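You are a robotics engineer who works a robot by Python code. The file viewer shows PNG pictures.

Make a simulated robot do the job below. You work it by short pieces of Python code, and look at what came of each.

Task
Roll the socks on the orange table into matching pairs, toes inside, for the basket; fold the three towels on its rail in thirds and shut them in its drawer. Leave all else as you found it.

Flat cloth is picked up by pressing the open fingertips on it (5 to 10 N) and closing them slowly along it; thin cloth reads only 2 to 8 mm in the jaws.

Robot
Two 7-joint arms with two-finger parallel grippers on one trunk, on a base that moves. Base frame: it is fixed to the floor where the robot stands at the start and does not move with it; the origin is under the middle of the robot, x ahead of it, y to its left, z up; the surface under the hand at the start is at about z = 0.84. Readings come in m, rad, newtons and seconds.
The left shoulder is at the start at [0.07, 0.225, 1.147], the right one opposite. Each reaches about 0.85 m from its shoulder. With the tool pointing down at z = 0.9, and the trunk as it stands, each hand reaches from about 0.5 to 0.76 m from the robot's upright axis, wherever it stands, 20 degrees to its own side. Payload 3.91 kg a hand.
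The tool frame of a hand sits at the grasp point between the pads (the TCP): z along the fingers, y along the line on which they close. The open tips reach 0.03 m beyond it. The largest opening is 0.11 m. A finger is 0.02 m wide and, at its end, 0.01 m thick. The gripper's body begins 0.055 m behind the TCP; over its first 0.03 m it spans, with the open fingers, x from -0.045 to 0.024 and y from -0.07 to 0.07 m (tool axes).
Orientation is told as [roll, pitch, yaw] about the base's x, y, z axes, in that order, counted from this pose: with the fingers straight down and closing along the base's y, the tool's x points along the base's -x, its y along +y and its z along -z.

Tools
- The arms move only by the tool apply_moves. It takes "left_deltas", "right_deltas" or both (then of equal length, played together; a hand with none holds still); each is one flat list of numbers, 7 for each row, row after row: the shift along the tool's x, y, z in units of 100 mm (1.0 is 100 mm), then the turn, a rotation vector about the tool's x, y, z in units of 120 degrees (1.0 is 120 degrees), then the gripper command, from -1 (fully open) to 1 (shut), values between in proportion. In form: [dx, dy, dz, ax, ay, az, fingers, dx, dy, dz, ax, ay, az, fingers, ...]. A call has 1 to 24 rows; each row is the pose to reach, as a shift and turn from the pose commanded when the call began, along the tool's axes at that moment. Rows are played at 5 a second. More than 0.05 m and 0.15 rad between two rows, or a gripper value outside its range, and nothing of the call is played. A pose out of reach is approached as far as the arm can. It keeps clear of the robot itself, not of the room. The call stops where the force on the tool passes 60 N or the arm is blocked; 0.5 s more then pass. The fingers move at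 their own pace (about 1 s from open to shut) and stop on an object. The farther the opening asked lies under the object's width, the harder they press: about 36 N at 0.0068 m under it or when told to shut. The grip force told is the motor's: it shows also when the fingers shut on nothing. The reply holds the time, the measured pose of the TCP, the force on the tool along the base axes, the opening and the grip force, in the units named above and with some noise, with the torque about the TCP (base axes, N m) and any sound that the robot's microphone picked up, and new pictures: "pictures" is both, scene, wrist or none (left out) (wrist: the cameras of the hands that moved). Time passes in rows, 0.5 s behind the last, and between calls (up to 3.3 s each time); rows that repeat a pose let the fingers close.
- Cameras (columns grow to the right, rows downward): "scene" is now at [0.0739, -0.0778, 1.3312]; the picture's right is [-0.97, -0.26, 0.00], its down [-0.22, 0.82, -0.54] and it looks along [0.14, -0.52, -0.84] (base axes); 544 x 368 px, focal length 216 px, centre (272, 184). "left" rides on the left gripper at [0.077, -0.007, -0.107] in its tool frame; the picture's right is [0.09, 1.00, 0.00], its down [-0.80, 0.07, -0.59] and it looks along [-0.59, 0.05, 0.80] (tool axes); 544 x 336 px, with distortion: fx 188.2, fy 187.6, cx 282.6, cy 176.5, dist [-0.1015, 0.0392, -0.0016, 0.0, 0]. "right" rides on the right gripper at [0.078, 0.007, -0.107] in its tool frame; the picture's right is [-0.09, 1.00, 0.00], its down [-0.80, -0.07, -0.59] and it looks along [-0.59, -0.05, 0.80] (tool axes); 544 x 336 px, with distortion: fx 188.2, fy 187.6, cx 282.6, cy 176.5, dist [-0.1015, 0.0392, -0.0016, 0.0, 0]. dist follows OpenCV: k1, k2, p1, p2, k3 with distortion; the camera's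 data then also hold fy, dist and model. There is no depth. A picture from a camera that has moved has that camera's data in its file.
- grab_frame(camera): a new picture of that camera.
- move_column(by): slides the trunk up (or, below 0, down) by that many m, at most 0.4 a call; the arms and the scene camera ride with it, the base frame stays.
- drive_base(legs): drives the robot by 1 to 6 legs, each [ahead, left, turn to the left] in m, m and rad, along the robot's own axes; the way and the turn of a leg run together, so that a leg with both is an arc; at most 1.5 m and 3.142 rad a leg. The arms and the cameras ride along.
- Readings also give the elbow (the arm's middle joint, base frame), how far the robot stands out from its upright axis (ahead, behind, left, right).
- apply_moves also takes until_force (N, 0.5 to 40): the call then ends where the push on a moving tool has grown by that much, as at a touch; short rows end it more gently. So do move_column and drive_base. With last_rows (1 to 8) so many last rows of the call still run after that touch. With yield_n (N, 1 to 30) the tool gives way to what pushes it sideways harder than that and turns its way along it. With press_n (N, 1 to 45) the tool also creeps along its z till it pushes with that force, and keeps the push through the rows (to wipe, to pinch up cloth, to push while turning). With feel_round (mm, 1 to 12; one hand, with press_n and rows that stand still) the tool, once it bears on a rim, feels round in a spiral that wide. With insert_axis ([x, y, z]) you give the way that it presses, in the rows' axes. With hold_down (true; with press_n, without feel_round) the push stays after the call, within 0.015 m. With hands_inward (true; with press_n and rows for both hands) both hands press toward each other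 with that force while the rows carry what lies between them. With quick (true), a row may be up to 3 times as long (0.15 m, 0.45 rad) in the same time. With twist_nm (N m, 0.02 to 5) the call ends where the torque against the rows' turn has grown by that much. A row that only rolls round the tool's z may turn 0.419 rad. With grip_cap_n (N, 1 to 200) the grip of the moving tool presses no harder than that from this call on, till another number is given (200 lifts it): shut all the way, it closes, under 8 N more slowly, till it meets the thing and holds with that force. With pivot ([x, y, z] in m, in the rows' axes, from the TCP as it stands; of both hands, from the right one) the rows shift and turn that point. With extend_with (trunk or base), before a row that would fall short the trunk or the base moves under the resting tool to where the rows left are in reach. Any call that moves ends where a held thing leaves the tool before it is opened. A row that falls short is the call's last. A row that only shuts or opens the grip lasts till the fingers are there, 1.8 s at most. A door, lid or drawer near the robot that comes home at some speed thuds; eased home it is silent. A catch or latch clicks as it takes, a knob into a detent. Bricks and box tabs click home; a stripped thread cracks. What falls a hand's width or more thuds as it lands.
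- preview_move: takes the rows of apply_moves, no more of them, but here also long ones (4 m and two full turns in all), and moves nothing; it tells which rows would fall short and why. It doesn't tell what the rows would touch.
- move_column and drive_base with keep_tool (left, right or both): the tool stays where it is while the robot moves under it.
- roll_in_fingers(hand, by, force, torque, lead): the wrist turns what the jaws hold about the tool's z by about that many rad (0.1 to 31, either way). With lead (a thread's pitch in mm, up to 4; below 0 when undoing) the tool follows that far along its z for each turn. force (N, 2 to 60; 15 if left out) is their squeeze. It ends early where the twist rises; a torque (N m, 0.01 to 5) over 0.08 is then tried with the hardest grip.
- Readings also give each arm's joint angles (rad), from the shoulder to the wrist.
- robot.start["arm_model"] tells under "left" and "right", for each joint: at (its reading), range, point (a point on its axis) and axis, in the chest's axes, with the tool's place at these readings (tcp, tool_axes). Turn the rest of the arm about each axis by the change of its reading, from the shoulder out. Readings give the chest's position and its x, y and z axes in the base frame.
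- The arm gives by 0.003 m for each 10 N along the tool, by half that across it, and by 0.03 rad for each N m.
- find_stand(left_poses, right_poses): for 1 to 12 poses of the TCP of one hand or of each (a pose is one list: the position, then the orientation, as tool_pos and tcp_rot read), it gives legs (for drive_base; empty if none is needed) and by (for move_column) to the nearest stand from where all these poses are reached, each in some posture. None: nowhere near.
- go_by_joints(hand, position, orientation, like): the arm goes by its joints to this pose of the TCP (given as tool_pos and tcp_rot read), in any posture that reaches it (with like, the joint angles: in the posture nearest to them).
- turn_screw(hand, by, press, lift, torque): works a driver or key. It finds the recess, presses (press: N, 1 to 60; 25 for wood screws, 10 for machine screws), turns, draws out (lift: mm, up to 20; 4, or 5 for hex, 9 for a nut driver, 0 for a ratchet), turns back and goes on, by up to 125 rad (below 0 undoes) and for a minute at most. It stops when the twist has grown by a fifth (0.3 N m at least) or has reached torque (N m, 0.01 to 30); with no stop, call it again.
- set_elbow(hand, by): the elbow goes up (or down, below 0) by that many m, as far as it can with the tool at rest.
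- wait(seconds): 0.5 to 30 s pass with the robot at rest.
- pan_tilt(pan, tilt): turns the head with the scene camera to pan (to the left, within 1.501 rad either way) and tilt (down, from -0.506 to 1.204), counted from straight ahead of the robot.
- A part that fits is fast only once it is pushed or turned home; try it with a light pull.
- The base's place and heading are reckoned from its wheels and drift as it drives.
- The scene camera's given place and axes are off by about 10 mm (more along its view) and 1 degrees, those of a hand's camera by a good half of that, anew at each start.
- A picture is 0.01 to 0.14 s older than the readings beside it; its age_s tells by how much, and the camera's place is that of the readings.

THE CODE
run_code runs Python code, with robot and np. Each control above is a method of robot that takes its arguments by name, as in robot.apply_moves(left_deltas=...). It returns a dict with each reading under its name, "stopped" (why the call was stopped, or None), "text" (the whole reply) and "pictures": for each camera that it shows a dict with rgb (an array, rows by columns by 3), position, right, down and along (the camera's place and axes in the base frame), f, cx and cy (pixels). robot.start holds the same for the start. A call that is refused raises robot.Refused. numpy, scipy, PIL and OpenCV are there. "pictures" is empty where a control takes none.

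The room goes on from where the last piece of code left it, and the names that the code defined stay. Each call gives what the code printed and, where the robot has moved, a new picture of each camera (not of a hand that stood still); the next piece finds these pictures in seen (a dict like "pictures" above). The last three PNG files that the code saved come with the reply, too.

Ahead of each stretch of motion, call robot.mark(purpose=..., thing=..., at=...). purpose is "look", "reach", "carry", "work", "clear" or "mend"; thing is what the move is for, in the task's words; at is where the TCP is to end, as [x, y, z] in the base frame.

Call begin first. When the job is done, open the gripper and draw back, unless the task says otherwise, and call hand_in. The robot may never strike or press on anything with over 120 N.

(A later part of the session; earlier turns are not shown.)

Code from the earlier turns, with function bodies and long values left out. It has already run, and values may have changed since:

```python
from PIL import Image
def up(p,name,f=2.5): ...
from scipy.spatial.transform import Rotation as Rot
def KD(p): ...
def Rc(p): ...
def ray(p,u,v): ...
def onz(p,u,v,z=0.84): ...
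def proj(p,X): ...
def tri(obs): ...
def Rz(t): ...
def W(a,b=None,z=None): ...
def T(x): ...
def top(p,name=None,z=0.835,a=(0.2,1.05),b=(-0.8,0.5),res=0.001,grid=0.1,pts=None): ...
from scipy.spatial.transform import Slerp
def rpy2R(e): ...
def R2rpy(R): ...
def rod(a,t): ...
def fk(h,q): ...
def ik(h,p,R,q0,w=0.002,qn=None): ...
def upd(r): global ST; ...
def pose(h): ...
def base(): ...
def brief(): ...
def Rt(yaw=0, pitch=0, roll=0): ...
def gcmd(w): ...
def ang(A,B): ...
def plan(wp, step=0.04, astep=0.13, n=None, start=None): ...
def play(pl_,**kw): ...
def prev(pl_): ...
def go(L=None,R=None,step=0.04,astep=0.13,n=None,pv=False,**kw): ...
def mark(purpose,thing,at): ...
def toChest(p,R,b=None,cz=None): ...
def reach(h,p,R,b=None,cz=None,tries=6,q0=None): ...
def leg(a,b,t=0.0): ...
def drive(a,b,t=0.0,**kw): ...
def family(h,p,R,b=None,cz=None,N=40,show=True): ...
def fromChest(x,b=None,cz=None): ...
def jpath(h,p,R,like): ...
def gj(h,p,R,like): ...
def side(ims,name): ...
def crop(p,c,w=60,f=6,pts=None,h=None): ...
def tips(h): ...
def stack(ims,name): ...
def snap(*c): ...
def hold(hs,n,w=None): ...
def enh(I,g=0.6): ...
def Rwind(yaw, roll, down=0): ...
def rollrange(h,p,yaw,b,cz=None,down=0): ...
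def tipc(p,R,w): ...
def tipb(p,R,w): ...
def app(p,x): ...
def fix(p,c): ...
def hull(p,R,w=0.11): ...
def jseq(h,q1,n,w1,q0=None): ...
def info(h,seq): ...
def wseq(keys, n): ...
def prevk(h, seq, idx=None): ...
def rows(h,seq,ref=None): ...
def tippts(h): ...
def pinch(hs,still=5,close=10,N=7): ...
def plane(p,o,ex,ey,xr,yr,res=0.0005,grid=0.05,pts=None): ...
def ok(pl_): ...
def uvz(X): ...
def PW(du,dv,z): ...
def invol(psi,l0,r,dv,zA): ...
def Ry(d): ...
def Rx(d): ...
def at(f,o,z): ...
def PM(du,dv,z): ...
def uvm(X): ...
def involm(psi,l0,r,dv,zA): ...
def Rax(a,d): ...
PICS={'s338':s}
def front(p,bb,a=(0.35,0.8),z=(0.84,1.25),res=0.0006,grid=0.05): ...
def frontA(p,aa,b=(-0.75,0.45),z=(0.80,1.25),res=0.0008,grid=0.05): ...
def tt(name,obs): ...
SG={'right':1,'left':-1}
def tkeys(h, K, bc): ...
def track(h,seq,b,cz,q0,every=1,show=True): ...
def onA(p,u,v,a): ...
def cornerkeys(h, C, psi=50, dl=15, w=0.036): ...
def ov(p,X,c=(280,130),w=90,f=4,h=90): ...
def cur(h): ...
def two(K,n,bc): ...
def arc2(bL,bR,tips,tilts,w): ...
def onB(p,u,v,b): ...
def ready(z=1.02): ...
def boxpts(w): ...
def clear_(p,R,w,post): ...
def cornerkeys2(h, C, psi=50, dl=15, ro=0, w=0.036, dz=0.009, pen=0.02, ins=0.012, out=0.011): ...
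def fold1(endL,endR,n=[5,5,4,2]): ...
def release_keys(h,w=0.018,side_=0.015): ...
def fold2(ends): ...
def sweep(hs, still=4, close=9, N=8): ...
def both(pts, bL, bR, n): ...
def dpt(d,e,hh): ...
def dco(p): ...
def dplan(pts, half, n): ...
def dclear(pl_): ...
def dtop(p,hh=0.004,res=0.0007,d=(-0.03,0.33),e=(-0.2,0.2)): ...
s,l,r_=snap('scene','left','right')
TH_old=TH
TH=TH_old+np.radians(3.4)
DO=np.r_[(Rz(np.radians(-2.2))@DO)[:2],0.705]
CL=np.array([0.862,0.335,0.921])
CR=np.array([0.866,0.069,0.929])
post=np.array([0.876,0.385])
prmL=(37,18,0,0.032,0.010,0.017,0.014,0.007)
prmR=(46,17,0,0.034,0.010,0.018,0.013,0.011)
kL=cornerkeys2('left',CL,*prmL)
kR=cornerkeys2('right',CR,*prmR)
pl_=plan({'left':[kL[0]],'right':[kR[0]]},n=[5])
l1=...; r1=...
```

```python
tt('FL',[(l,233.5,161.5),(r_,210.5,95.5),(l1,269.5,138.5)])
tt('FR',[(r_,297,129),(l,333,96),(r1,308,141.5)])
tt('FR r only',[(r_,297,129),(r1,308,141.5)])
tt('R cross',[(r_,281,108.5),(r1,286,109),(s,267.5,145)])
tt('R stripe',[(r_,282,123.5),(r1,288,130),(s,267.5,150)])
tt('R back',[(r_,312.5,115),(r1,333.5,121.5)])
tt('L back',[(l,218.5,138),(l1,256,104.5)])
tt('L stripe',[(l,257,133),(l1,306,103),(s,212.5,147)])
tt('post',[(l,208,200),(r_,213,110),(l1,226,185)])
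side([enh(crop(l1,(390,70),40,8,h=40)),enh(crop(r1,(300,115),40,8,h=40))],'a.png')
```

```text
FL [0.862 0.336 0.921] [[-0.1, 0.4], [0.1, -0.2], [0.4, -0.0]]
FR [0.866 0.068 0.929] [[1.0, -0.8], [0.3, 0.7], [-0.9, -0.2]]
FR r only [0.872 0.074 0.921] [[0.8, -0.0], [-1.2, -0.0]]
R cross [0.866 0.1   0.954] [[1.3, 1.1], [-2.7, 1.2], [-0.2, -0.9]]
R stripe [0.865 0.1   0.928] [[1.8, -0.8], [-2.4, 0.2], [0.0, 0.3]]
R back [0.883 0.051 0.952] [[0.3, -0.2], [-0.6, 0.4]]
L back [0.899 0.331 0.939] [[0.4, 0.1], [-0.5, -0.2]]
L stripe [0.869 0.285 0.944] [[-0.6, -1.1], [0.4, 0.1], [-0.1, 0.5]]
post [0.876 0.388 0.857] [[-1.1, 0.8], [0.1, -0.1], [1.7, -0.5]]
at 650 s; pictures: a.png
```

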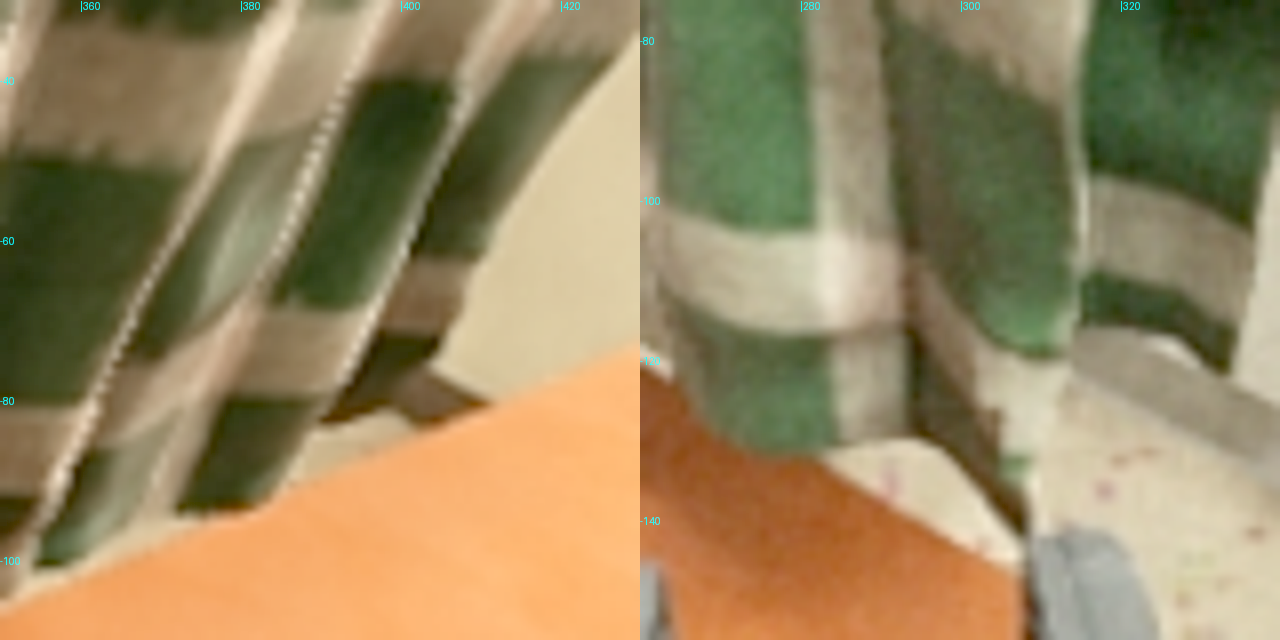

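```python
CL=np.array([0.862,0.336,0.921]);CR=np.array([0.868,0.070,0.926]);post=np.array([0.876,0.386])
prmL=(37,18,0,0.032,0.010,0.017,0.014,0.007);prmR=(46,17,0,0.034,0.010,0.016,0.013,0.011)
kL=cornerkeys2('left',CL,*prmL);kR=cornerkeys2('right',CR,*prmR)
pl_=plan({'left':kL[1:],'right':kR[1:]},n=[4,3])
print([clear_(*x,post)[0] for x in pl_['left']])
if ok(pl_):
    mark('reach','green towel',kL[2][0])
    r=play(pl_);brief()
    s2,l2,r2=snap('scene','left','right');PICS['w']=(s2,l2,r2)
    side([ov(l2,[CL],(280,140),70,5,70),ov(r2,[CR],(280,140),70,5,70)],'a.png')
```

```text
[np.float64(0.0202), np.float64(0.0133), np.float64(0.0066), np.float64(0.0071), np.float64(0.0105), np.float64(0.0147), np.float64(0.0203)]
t 652.7 stopped None base [ 0.1135  0.1367 -0.0613] chest z 1.1998
left [0.846  0.3264 0.9409] rpy [ -0.1  72.1 143.1] F [-1.3  1.5 -2.1] open 0.0321 grip 0.1 q [1.492, 0.894, -2.075, 1.326, 0.262, 0.131, -1.531] elb [0.41 0.56 1.18]
right [0.8515 0.0733 0.9455] rpy [  -0.1   73.1 -134.1] F [ 1.8 -1.2 -3.1] open 0.035 grip 0.1 q [1.436, 0.431, -1.997, 1.075, 0.209, 0.188, -1.513] elb [ 0.44 -0.22  1.15]
  >> left joints allow a turn about the tool's z of: [1.745, -6.283]
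  >> right joints allow a turn about the tool's z of: [6.283, -1.92]
at 653 s; pictures: scene, right, left, a.png
```

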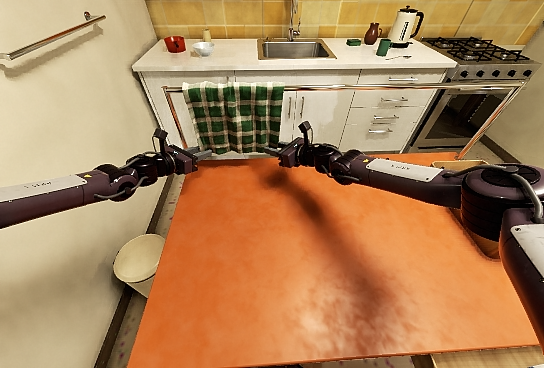

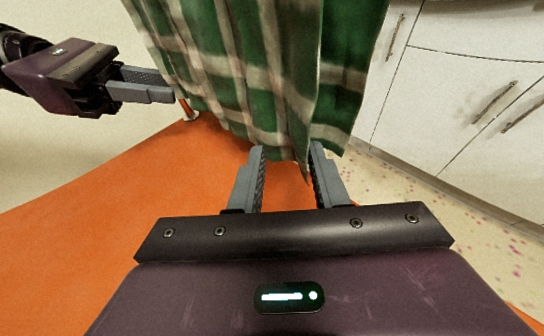

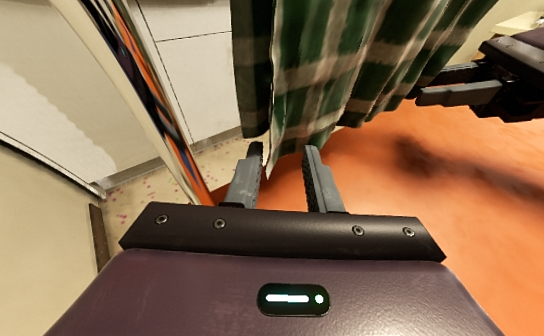

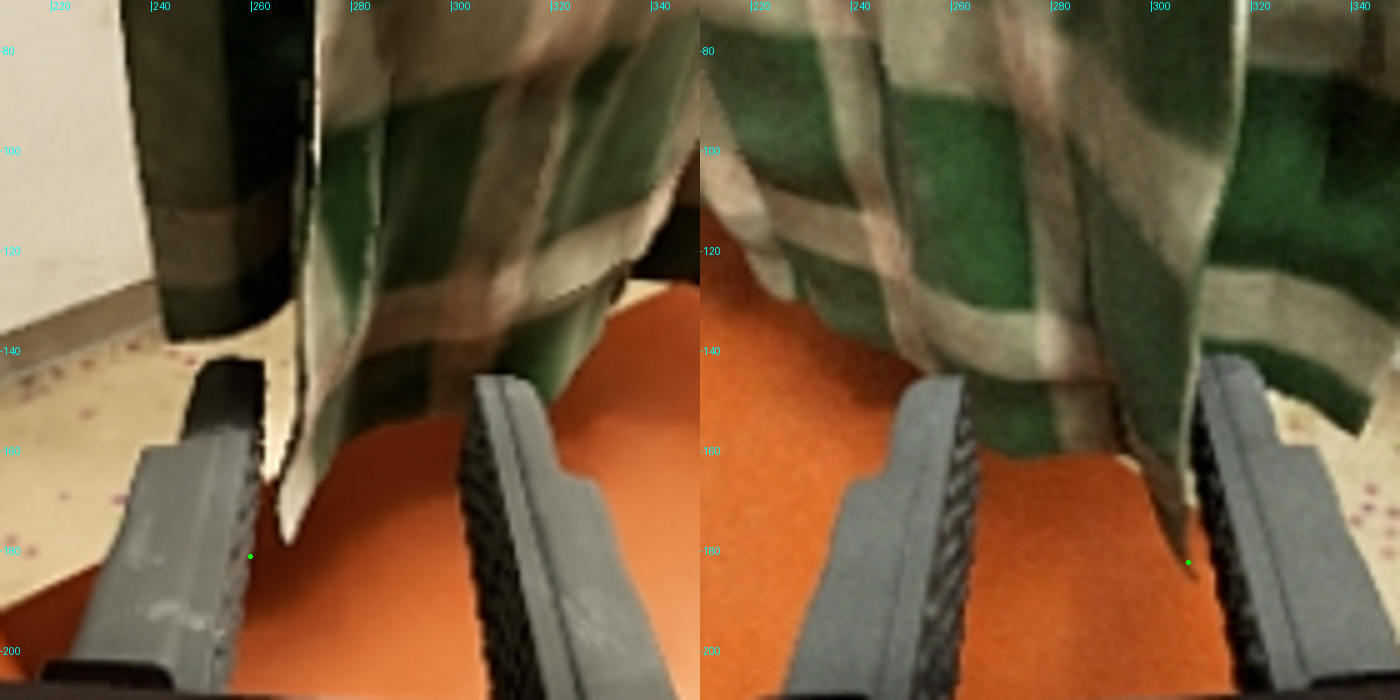

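```python
mark('reach','green towel',pose('left')[0])
r=play(hold(['left','right'],0,[0.0]));brief()
s3,l3,r3=snap('scene','left','right');PICS['x']=(s3,l3,r3)
side([crop(l3,(280,140),70,5),crop(r3,(280,140),70,5)],'a.png')
```

```text
t 653.9 stopped None base [ 0.1135  0.1367 -0.0613] chest z 1.1998
left [0.8463 0.3264 0.9407] rpy [  0.1  72.1 143.3] F [-1.5  1.5 -2.1] open 0.0019 grip 36.6 q [1.492, 0.892, -2.075, 1.325, 0.262, 0.131, -1.529] elb [0.41 0.56 1.17]
right [0.8511 0.0744 0.9454] rpy [  -0.1   73.  -134.1] F [ 1.6 -1.6 -3.9] open 0.0019 grip 36.0 q [1.436, 0.431, -1.997, 1.079, 0.208, 0.187, -1.511] elb [ 0.44 -0.22  1.15]
  >> left joints allow a turn about the tool's z of: [1.745, -6.283]
  >> right joints allow a turn about the tool's z of: [6.283, -1.92]
at 654 s; pictures: scene, right, left, a.png
```

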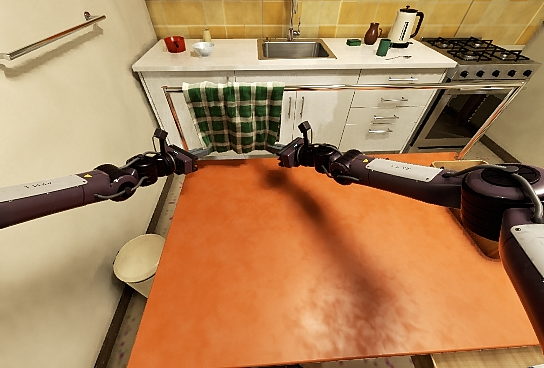

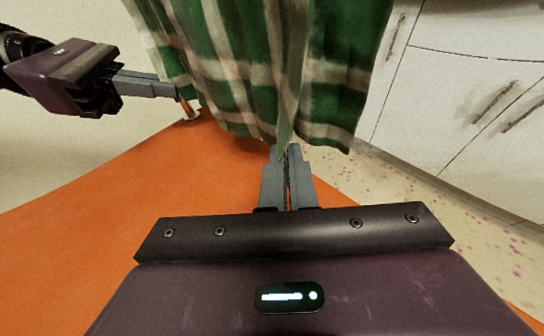

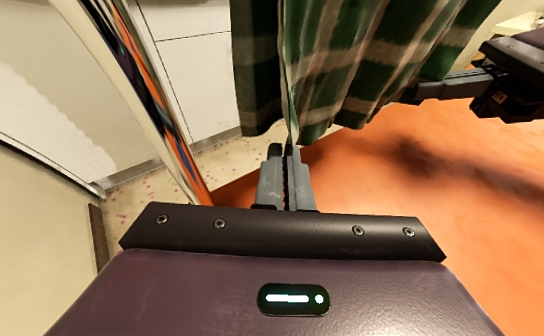

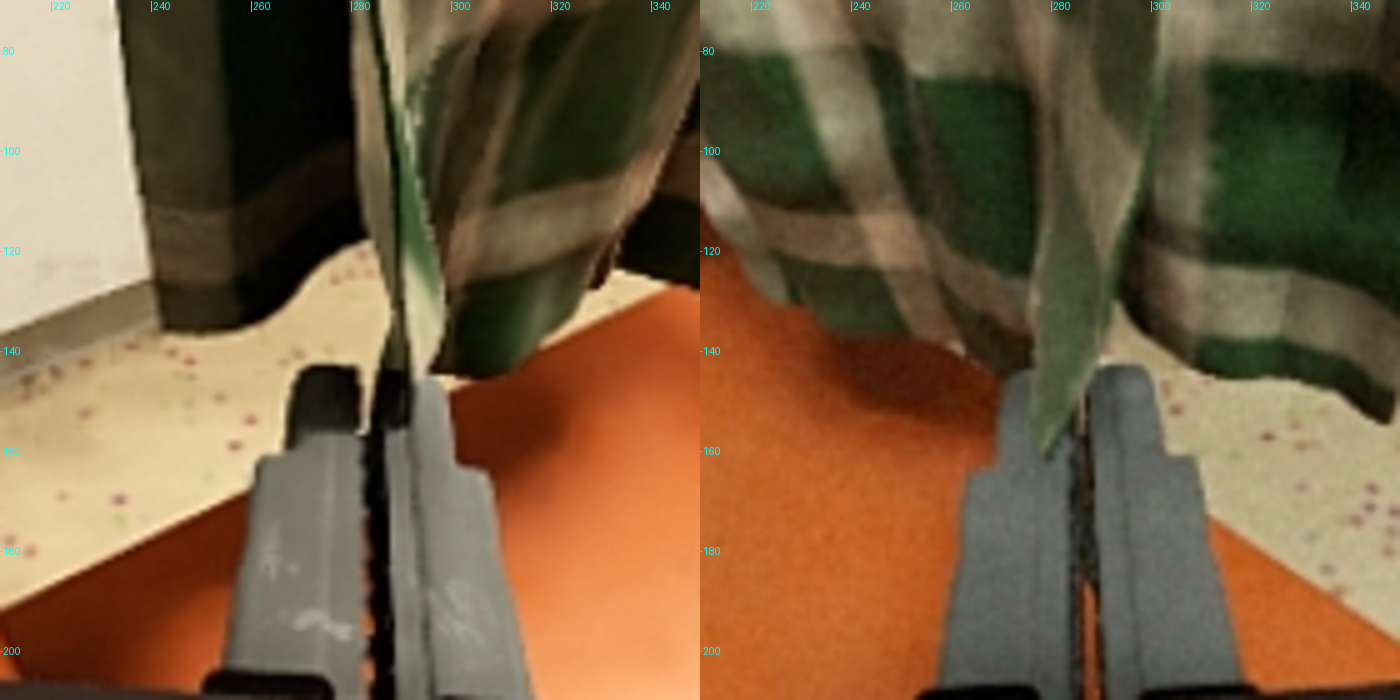

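```python
import linecache
bc=0.20
K=[(0.775,0.130,1.005,50,35,15,0,0.198),(0.69,0.135,1.18,55,95,10,0,0.185),(0.705,0.139,1.38,55,135,2,0,0.16),(0.725,0.141,1.53,55,155,-8,0,0.13)]
pl_=two(K,[6,8,6,6],bc)
info('left',pl_['left']);info('right',pl_['right'])
print([clear_(*x,post)[0] for x in pl_['left'][:10]])
if ok(pl_):
    mark('carry','green checked towel',pl_['right'][-1][0]); play(pl_); brief()
s,l3,r3=snap('scene','left','right')
Image.fromarray(s['rgb']).resize((1088,736),Image.BICUBIC).save('s.png')
```

```text
left 26 max step 0.036 max turn 0.13 lowest 0.915
right 26 max step 0.037 max turn 0.13 lowest 0.917
[np.float64(0.0341), np.float64(0.0436), np.float64(0.0529), np.float64(0.0622), np.float64(0.0716), np.float64(0.0811), np.float64(0.0952), np.float64(0.1074), np.float64(0.1194), np.float64(0.1311)]
t 661.7 stopped None base [ 0.1135  0.1367 -0.0613] chest z 1.1984
left [0.7257 0.271  1.5296] rpy [ 108.7  -63.8 -161.8] F [-0.7  1.5 -3. ] open 0.0019 grip 35.5 q [2.086, 0.962, -1.299, 1.426, -0.483, 0.419, 1.41] elb [0.37 0.58 1.3 ]
right [ 0.7239 -0.0107  1.5287] rpy [-109.2  -63.7  162.2] F [ 2.6 -2.1 -4.2] open 0.0019 grip 36.1 q [1.934, 0.759, -1.089, 1.312, -0.571, 0.412, 1.288] elb [ 0.37 -0.3   1.29]
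  >> left joints allow a turn about the tool's z of: [5.061, -2.269]
  >> right joints allow a turn about the tool's z of: [2.443, -5.061]
at 662 s; pictures: scene, right, left, s.png
```

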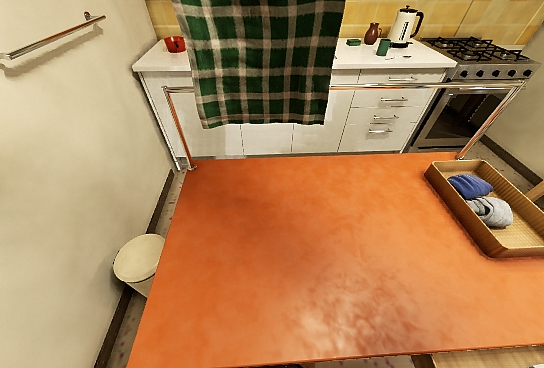

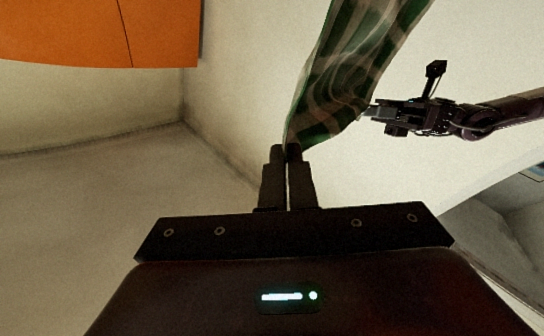

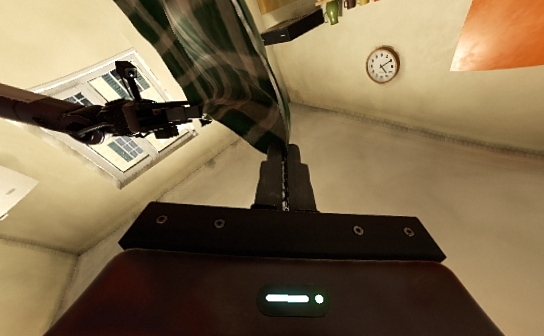

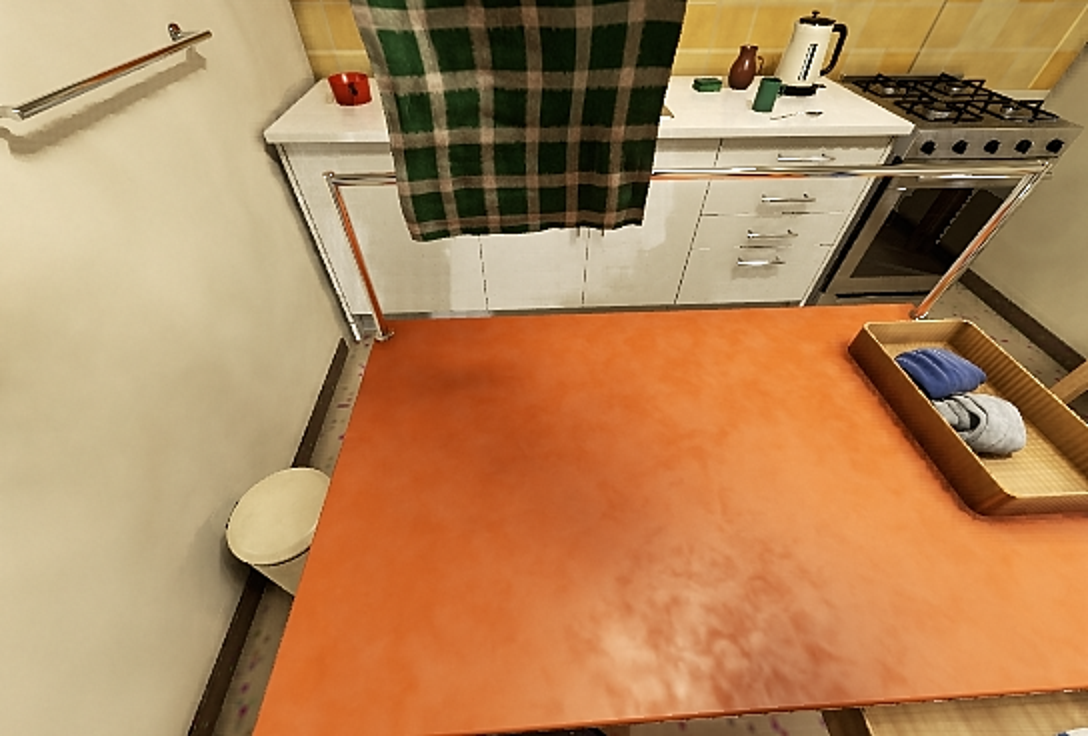

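```python
bc=0.11
K=[(0.805,0.142,1.345,55,160,0,0),(0.785,0.142,1.262,58,160,5,0),(0.675,0.143,1.145,64,148,14,0),(0.57,0.143,1.04,68,132,24,0)]
pl_=two(K,[7,3,6,6],bc)
info('left',pl_['left']);info('right',pl_['right'])
if ok(pl_):
    mark('carry','green checked towel',pl_['right'][-1][0]); play(pl_); brief()
s,l3,r3=snap('scene','left','right')
top(s,'t.png',z=0.845,a=(0.3,0.95),b=(-0.25,0.45),res=0.0008,grid=0.05)
```

```text
left 22 max step 0.034 max turn 0.06 lowest 0.992
right 22 max step 0.034 max turn 0.06 lowest 0.992
t 670.3 stopped None base [ 0.1135  0.1367 -0.0613] chest z 1.1987
left [0.5686 0.2539 1.0406] rpy [  59.   -37.7 -138.2] F [ 1.  -1.7 -2.2] open 0.0019 grip 36.0 q [1.487, 1.536, -1.662, 2.253, -0.358, 0.332, 0.443] elb [0.24 0.65 1.2 ]
right [ 0.5694 -0.0351  1.0407] rpy [-58.8 -37.9 137.9] F [ 2.   1.  -1.8] open 0.0019 grip 35.8 q [1.342, 1.415, -1.477, 2.122, -0.435, 0.454, 0.393] elb [ 0.22 -0.39  1.19]
  >> left joints allow a turn about the tool's z of: [3.316, -2.443]
  >> right joints allow a turn about the tool's z of: [2.618, -3.316]
at 671 s; pictures: scene, right, left, t.png
```

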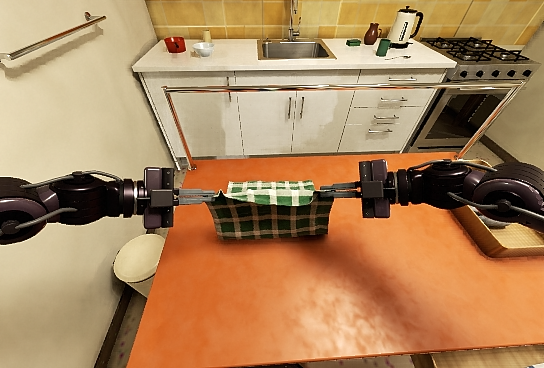

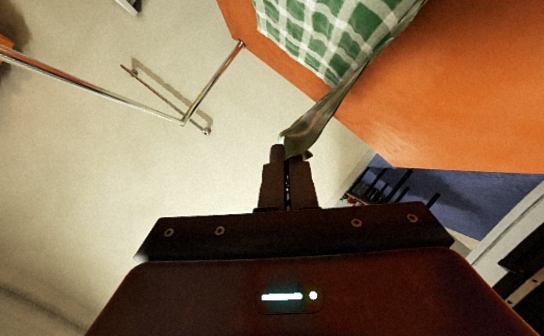

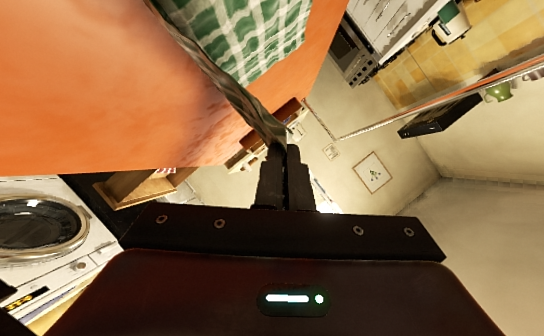

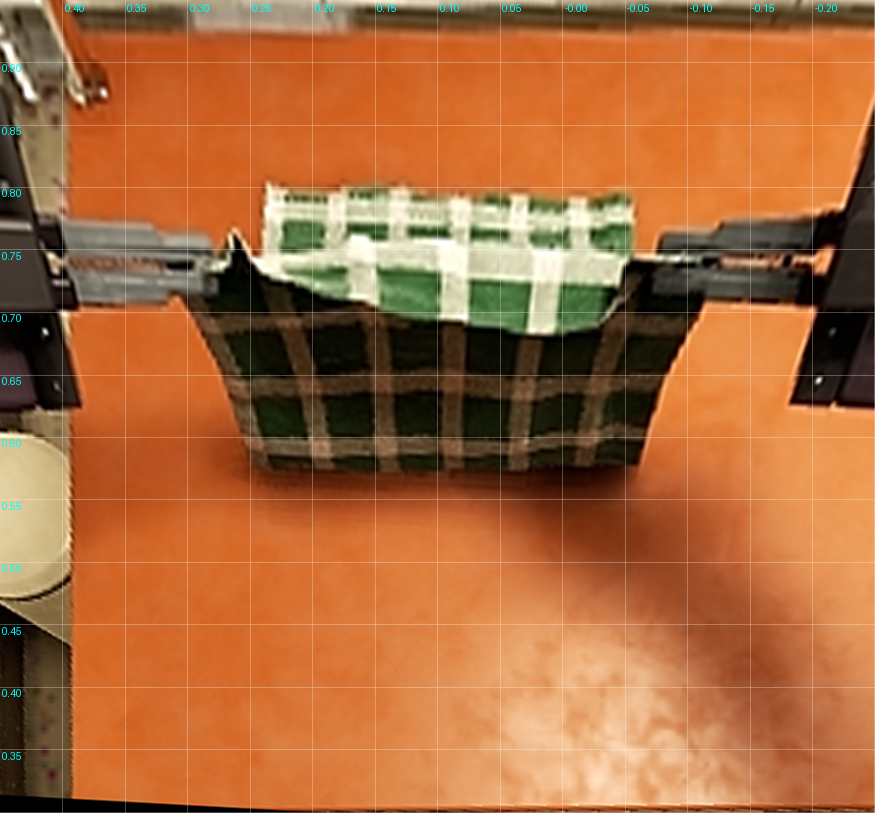

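```python
side([crop(l3,(340,50),90,4,h=50),crop(r3,(240,50),90,4,h=50)],'w.png')
side([top(p_,z=0.845,a=(0.5,0.86),b=(-0.1,0.3),res=0.0007,grid=0.05) for p_ in (l3,r3)],'t.png')
crop(s,(272,205),70,7,h=40).save('s.png')
```

```text
at 671 s; pictures: w.png, t.png, s.png
```

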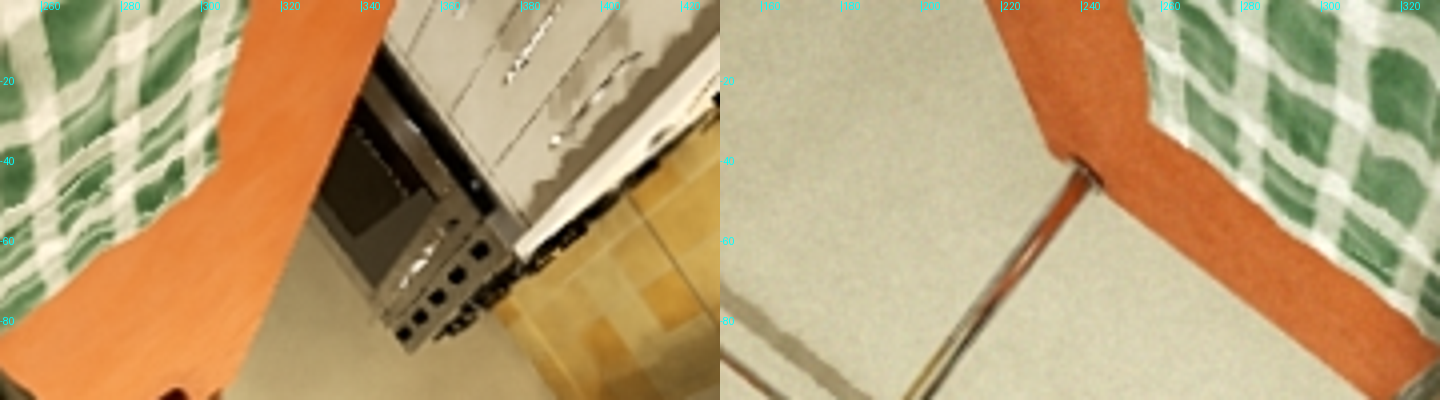

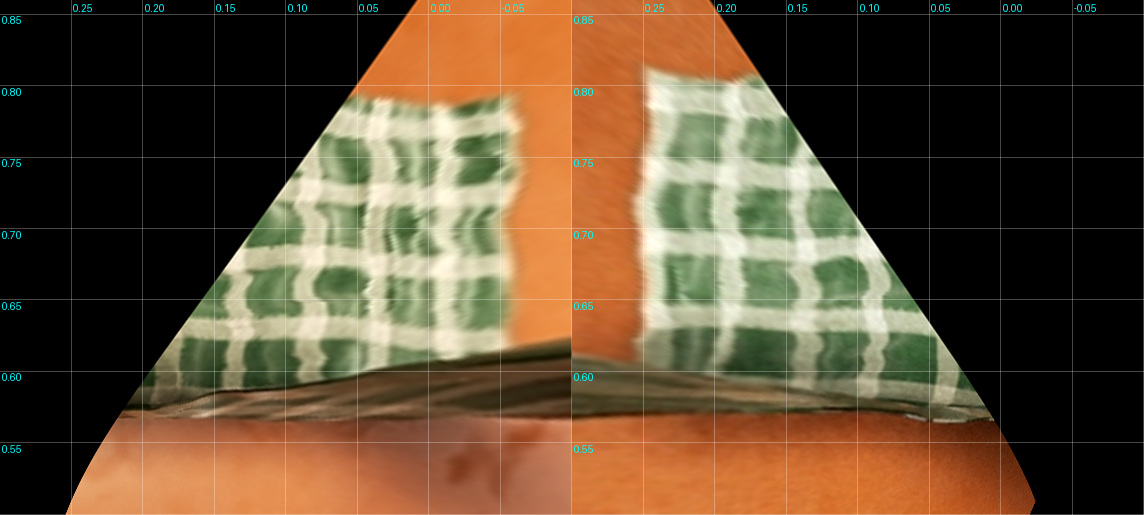

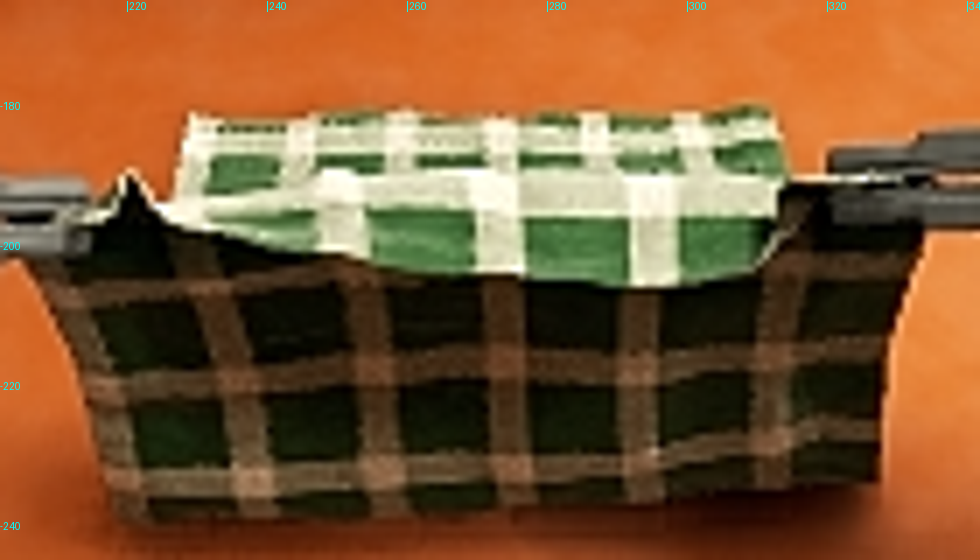

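```python
print(onA(s,205,199,0.575),onA(s,333.5,196,0.575))
mark('carry','green checked towel',(0.40,-0.05,1.04))
drive(-0.055,0.093);brief()
s,l3,r3=snap('scene','left','right')
top(s,'t.png',z=0.845,a=(0.25,0.95),b=(-0.25,0.45),res=0.0008,grid=0.05)
side([top(p_,z=0.845,a=(0.4,0.86),b=(-0.1,0.3),res=0.0007,grid=0.05) for p_ in (l3,r3)],'u.png')
```

```text
[0.575  0.2466 1.0231] [ 0.575  -0.0394  1.0166]
t 672.7 stopped None base [-0.0608  0.0884  0.0057] chest z 1.1987
left [0.3896 0.238  1.0406] rpy [  58.9  -37.7 -134.5] F [-0.6 -1.9 -0.7] open 0.0019 grip 35.9 q [1.487, 1.536, -1.662, 2.251, -0.358, 0.332, 0.447] elb [0.04 0.61 1.2 ]
right [ 0.409  -0.0498  1.0406] rpy [-58.8 -37.9 141.5] F [ 1.5  0.8 -2.7] open 0.0019 grip 35.6 q [1.342, 1.414, -1.477, 2.121, -0.435, 0.45, 0.393] elb [ 0.08 -0.43  1.19]
at 673 s; pictures: scene, right, left, t.png, u.png
```

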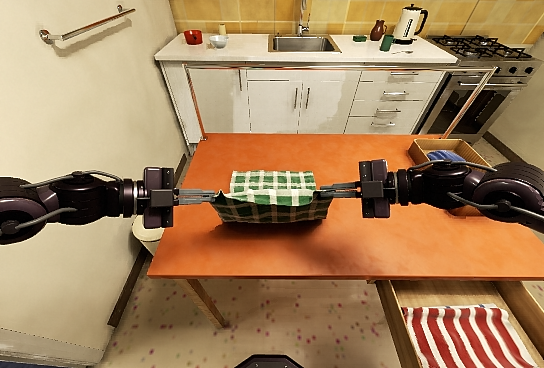

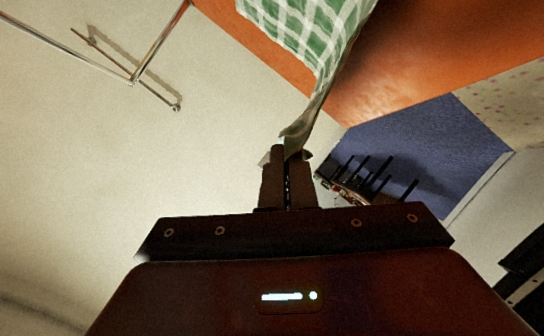

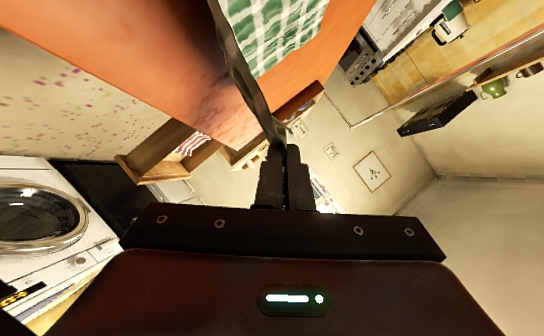

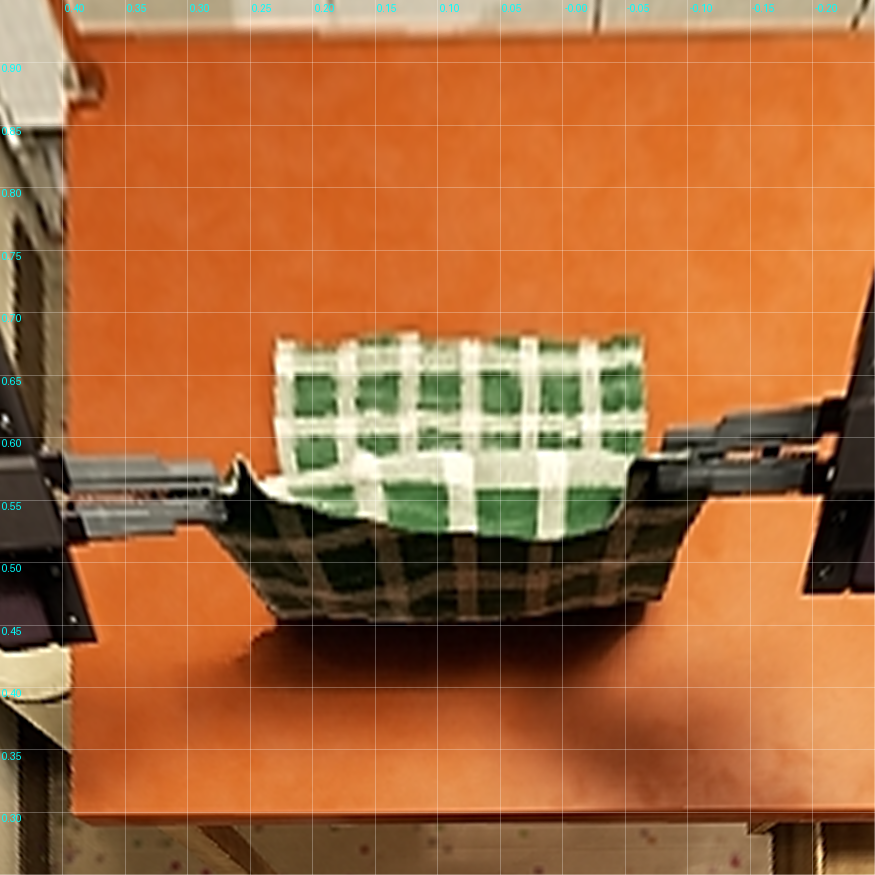

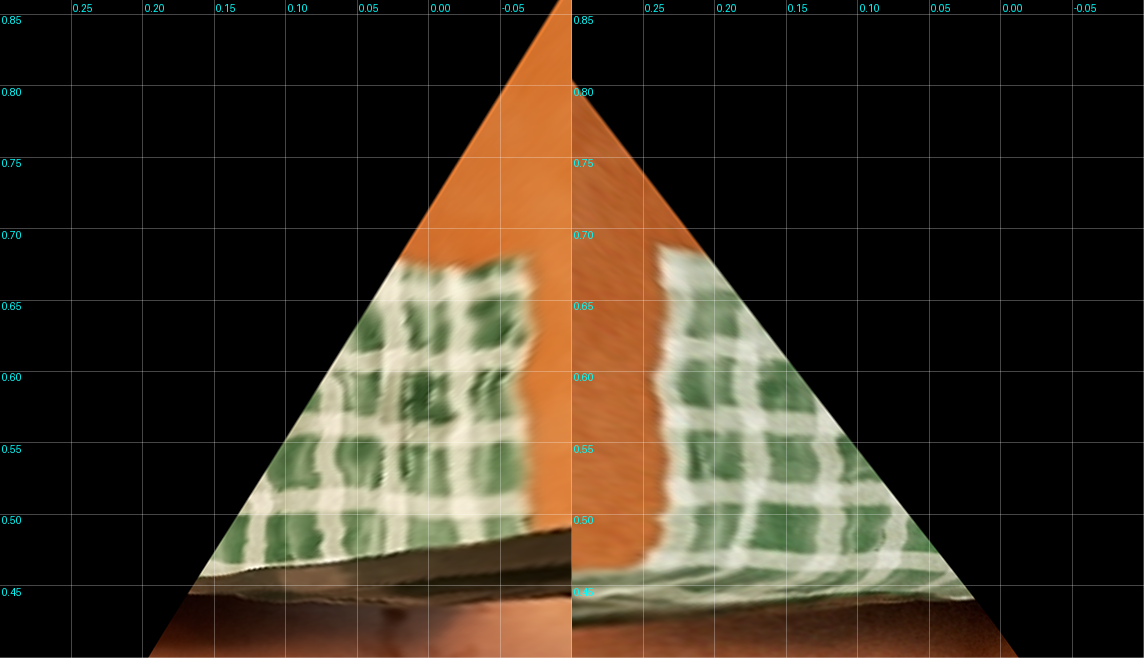

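```python
bc=0.088
for af in (0.29,0.28,0.27,0.26):
    K=[(0.362,0.144,0.985,69,122,32,0),(af+0.025,0.145,0.925,70,108,40,0),(af,0.145,0.886,70,95,45,0)]
    pl_=two(K,[4,4,4],bc);print(af,ok(pl_))
info('left',pl_['left'])
for ap in (0.42,0.40,0.38):
    r=robot.preview_move(left_deltas=rows('left',[(np.array([ap,0.195,0.883]),Rt(270),0.036)]),right_deltas=rows('right',[(np.array([ap,-0.025,0.883]),Rt(90),0.036)]));print(ap,r['text'][:300])
```

```text
0.29 True
0.28 True
0.27 True
0.26 True
left 12 max step 0.028 max turn 0.073 lowest 0.857
0.42 every row is in reach
0.4 every row is in reach
0.38 every row is in reach
at 673 s; pictures: scene
```

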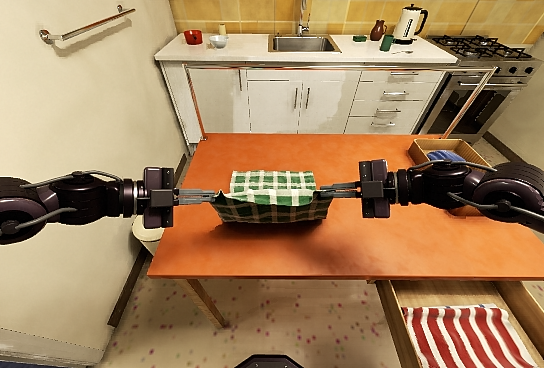

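```python
bc=0.088
K=[(0.374,0.144,0.985,69,122,32,0),(0.322,0.145,0.925,70,108,40,0),(0.282,0.146,0.884,70,95,45,0)]
pl_=two(K,[4,4,4],bc)
if ok(pl_):
    mark('carry','green checked towel',pl_['right'][-1][0]); play(pl_); brief()
s,l3,r3=snap('scene','left','right')
top(s,'t.png',z=0.845,a=(0.2,0.75),b=(-0.2,0.38),res=0.0007,grid=0.05)
side([crop(l3,(300,100),110,3,h=100),crop(r3,(266,100),110,3,h=100)],'w.png')
```

```text
t 676.0 stopped None base [-0.0607  0.0884  0.0057] chest z 1.1987
left [0.2809 0.2327 0.8843] rpy [  45.1   -3.8 -157.1] F [ 1.  -5.4 -0.2] open 0.0019 grip 36.1 q [1.255, 1.503, -1.815, 2.36, -0.482, 0.014, -0.51] elb [0.05 0.61 1.18]
right [ 0.2809 -0.0565  0.8842] rpy [-45.3  -3.7 157. ] F [ 2.5  3.7 -2. ] open 0.0019 grip 36.0 q [1.096, 1.513, -1.656, 2.363, -0.483, 0.014, -0.518] elb [ 0.04 -0.43  1.18]
  >> left joints allow a turn about the tool's z of: [2.443, -3.491]
  >> right joints allow a turn about the tool's z of: [3.491, -2.443]
at 676 s; pictures: scene, right, left, t.png, w.png
```

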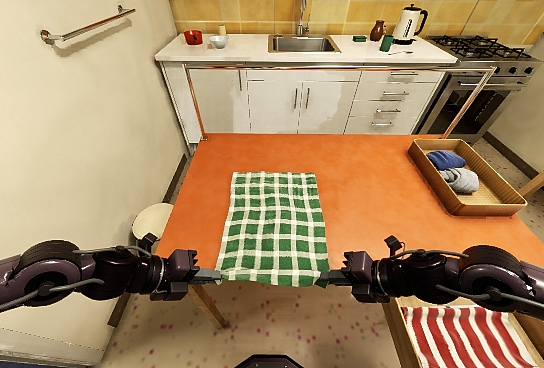

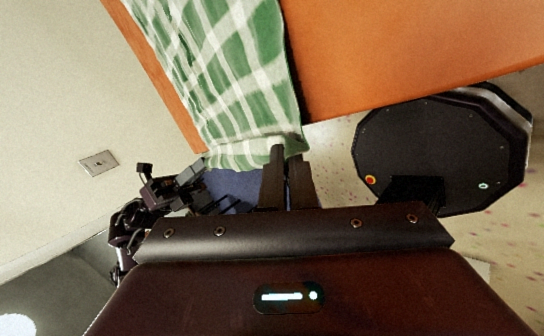

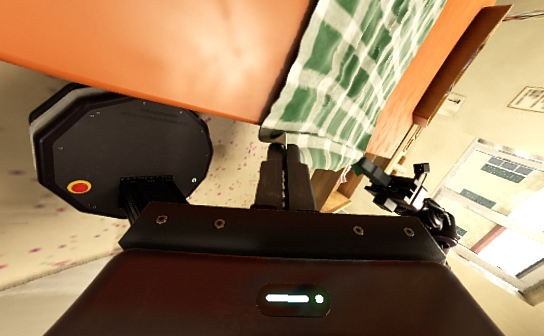

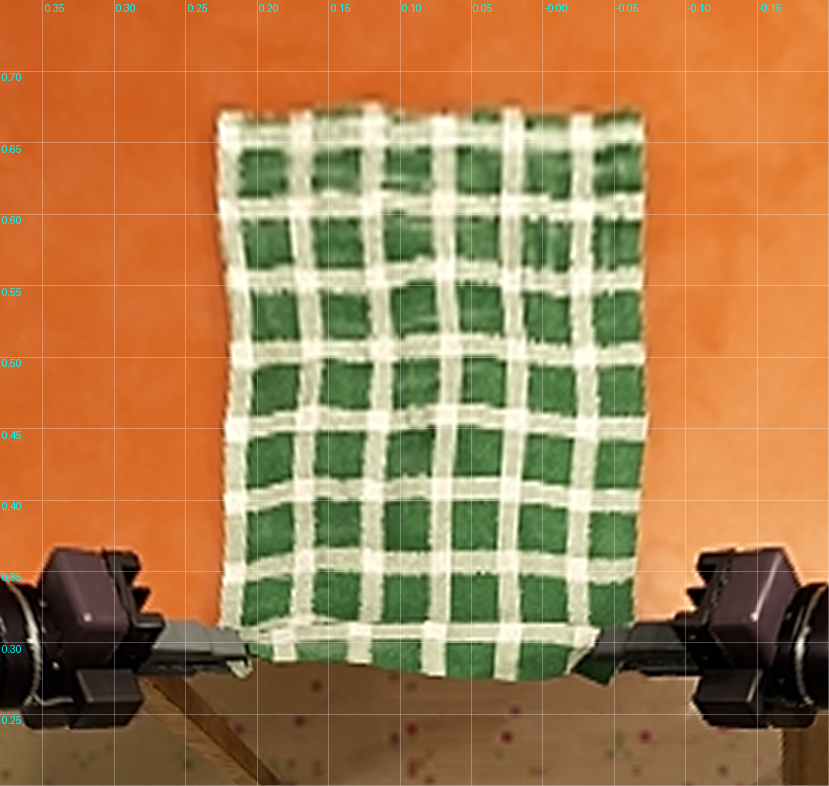

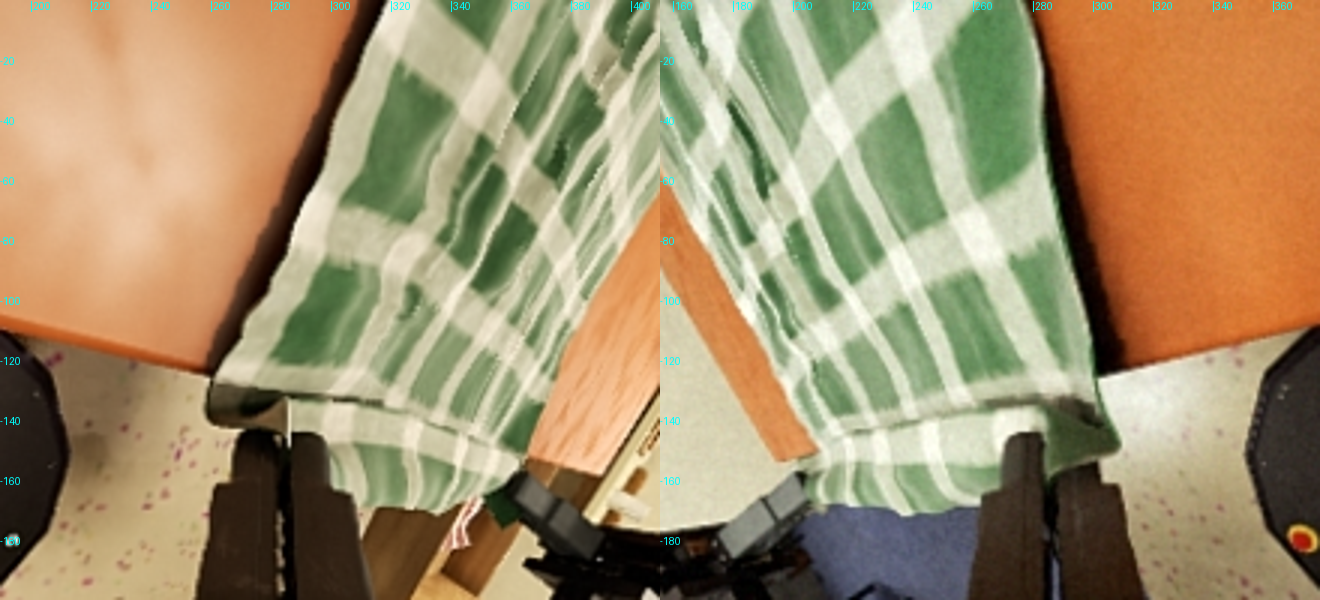

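```python
def regrip(h,tgt,w=0.034):
    s_=SG[h];k=release_keys(h,w=0.02,side_=0.014)
    A=wseq(k,[2,3]);p1,R1,g1=A[-1];Rg=Rt(270 if h=='left' else 90)
    Rm=Slerp([0,1],Rot.from_matrix([R1,Rg]))(0.55).as_matrix()
    pm=np.array([0.55*tgt[0]+0.45*p1[0],0.5*tgt[1]+0.5*p1[1]-s_*0.005,0.925])
    B=plan({h:[(pm,Rm,w),(np.array(tgt),Rg,w)]},start={h:(p1,R1,g1)},astep=0.14)[h]
    return A,B
A,B=regrip('left',(0.373,0.187,0.883));info('left',A+B)
if ok({'left':A+B}):
    mark('clear','green checked towel',A[-1][0]);play({'left':A})
    mark('reach','green checked towel',B[-1][0]);play({'left':B});brief()
s,l3,r3=snap('scene','left','right')
side([top(p_,z=0.847,a=(0.2,0.72),b=(-0.15,0.33),res=0.0007,grid=0.05) for p_ in (s,l3)],'t.png')
```

```text
left 16 max step 0.022 max turn 0.125 lowest 0.852
t 680.8 stopped None base [-0.0607  0.0884  0.0057] chest z 1.1969
left [0.3746 0.1875 0.8828] rpy [  0.2   0.  -89.9] F [-0.8  0.2 -0.5] open 0.0338 grip 0.1 q [1.696, 0.527, -1.885, 1.861, -1.297, 0.028, 1.321] elb [0.28 0.45 1.23]
right [ 0.2815 -0.0585  0.8842] rpy [-45.1  -3.7 156.7] F [ 0.1 -2.3 -2.4] open 0.0019 grip 35.5 q [1.1, 1.522, -1.653, 2.372, -0.489, 0.01, -0.51] elb [ 0.04 -0.44  1.18]
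  >> left joints allow a turn about the tool's z of: [4.538, -1.745]
at 681 s; pictures: scene, left, t.png
```

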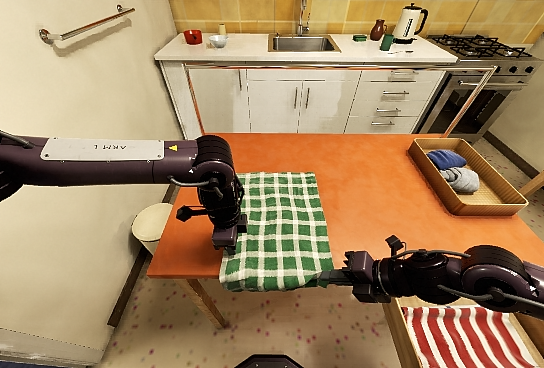

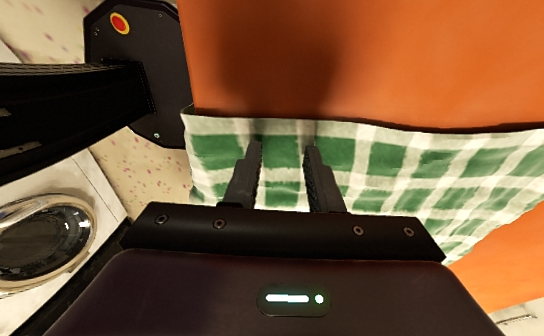

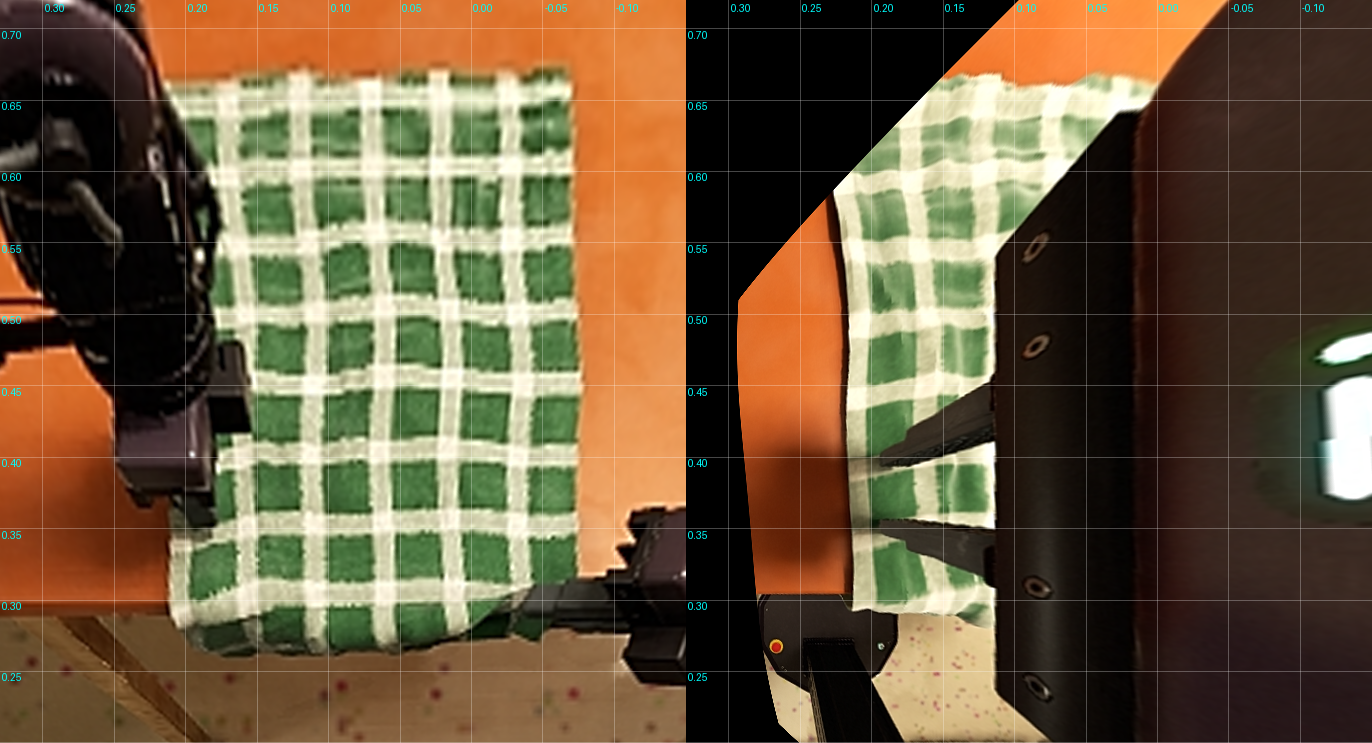

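```python
pl_=plan({'left':[((0.366,0.181,0.879),Rt(270),0.034)]},n=[2])
mark('reach','green checked towel',(0.366,0.181,0.874));play(pl_)
r=play(hold(['left'],4),press_n=6,hold_down=True);brief()
A,B=regrip('right',(0.372,-0.034,0.883));info('right',A+B)
if not r['stopped'] and pose('left')[0][2]<0.878 and ok({'right':A+B}):
    mark('clear','green checked towel',A[-1][0]);play({'right':A})
    mark('reach','green checked towel',B[-1][0]);play({'right':B});brief()
s,l3,r3=snap('scene','left','right')
side([top(p_,z=0.847,a=(0.2,0.72),b=(-0.15,0.3),res=0.0008,grid=0.05) for p_ in (l3,s,r3)],'t.png')
```

```text
t 682.8 stopped None base [-0.0607  0.0884  0.0057] chest z 1.1981
left [0.3659 0.1808 0.8715] rpy [  0.1   0.1 -89.9] F [0.1 2.  6.7] open 0.0338 grip 0.1 q [1.717, 0.492, -1.951, 1.874, -1.236, 0.026, 1.363] elb [0.28 0.44 1.23]
right [ 0.2812 -0.0587  0.8844] rpy [-45.1  -3.7 156.7] F [ 0.7 -2.2 -2. ] open 0.0019 grip 36.1 q [1.098, 1.52, -1.655, 2.368, -0.487, 0.009, -0.513] elb [ 0.04 -0.44  1.18]
  >> left joints allow a turn about the tool's z of: [4.538, -1.745]
right 16 max step 0.022 max turn 0.125 lowest 0.852
t 688.4 stopped None base [-0.0607  0.0884  0.0057] chest z 1.1993
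left [0.3663 0.1812 0.8715] rpy [  0.1   0.1 -89.9] F [-0.4  2.1  5.3] open 0.0338 grip 0.0 q [1.714, 0.49, -1.95, 1.873, -1.237, 0.024, 1.363] elb [0.28 0.44 1.23]
right [ 0.3724 -0.0349  0.8833] rpy [-0.4 -0.1 89.9] F [ 0.5 -1.3 -0.9] open 0.0338 grip 0.0 q [1.641, 0.623, -1.824, 1.895, -1.347, -0.023, 1.267] elb [ 0.27 -0.3   1.21]
  >> right joints allow a turn about the tool's z of: [1.745, -4.538]
at 688 s; pictures: scene, right, left, t.png
```

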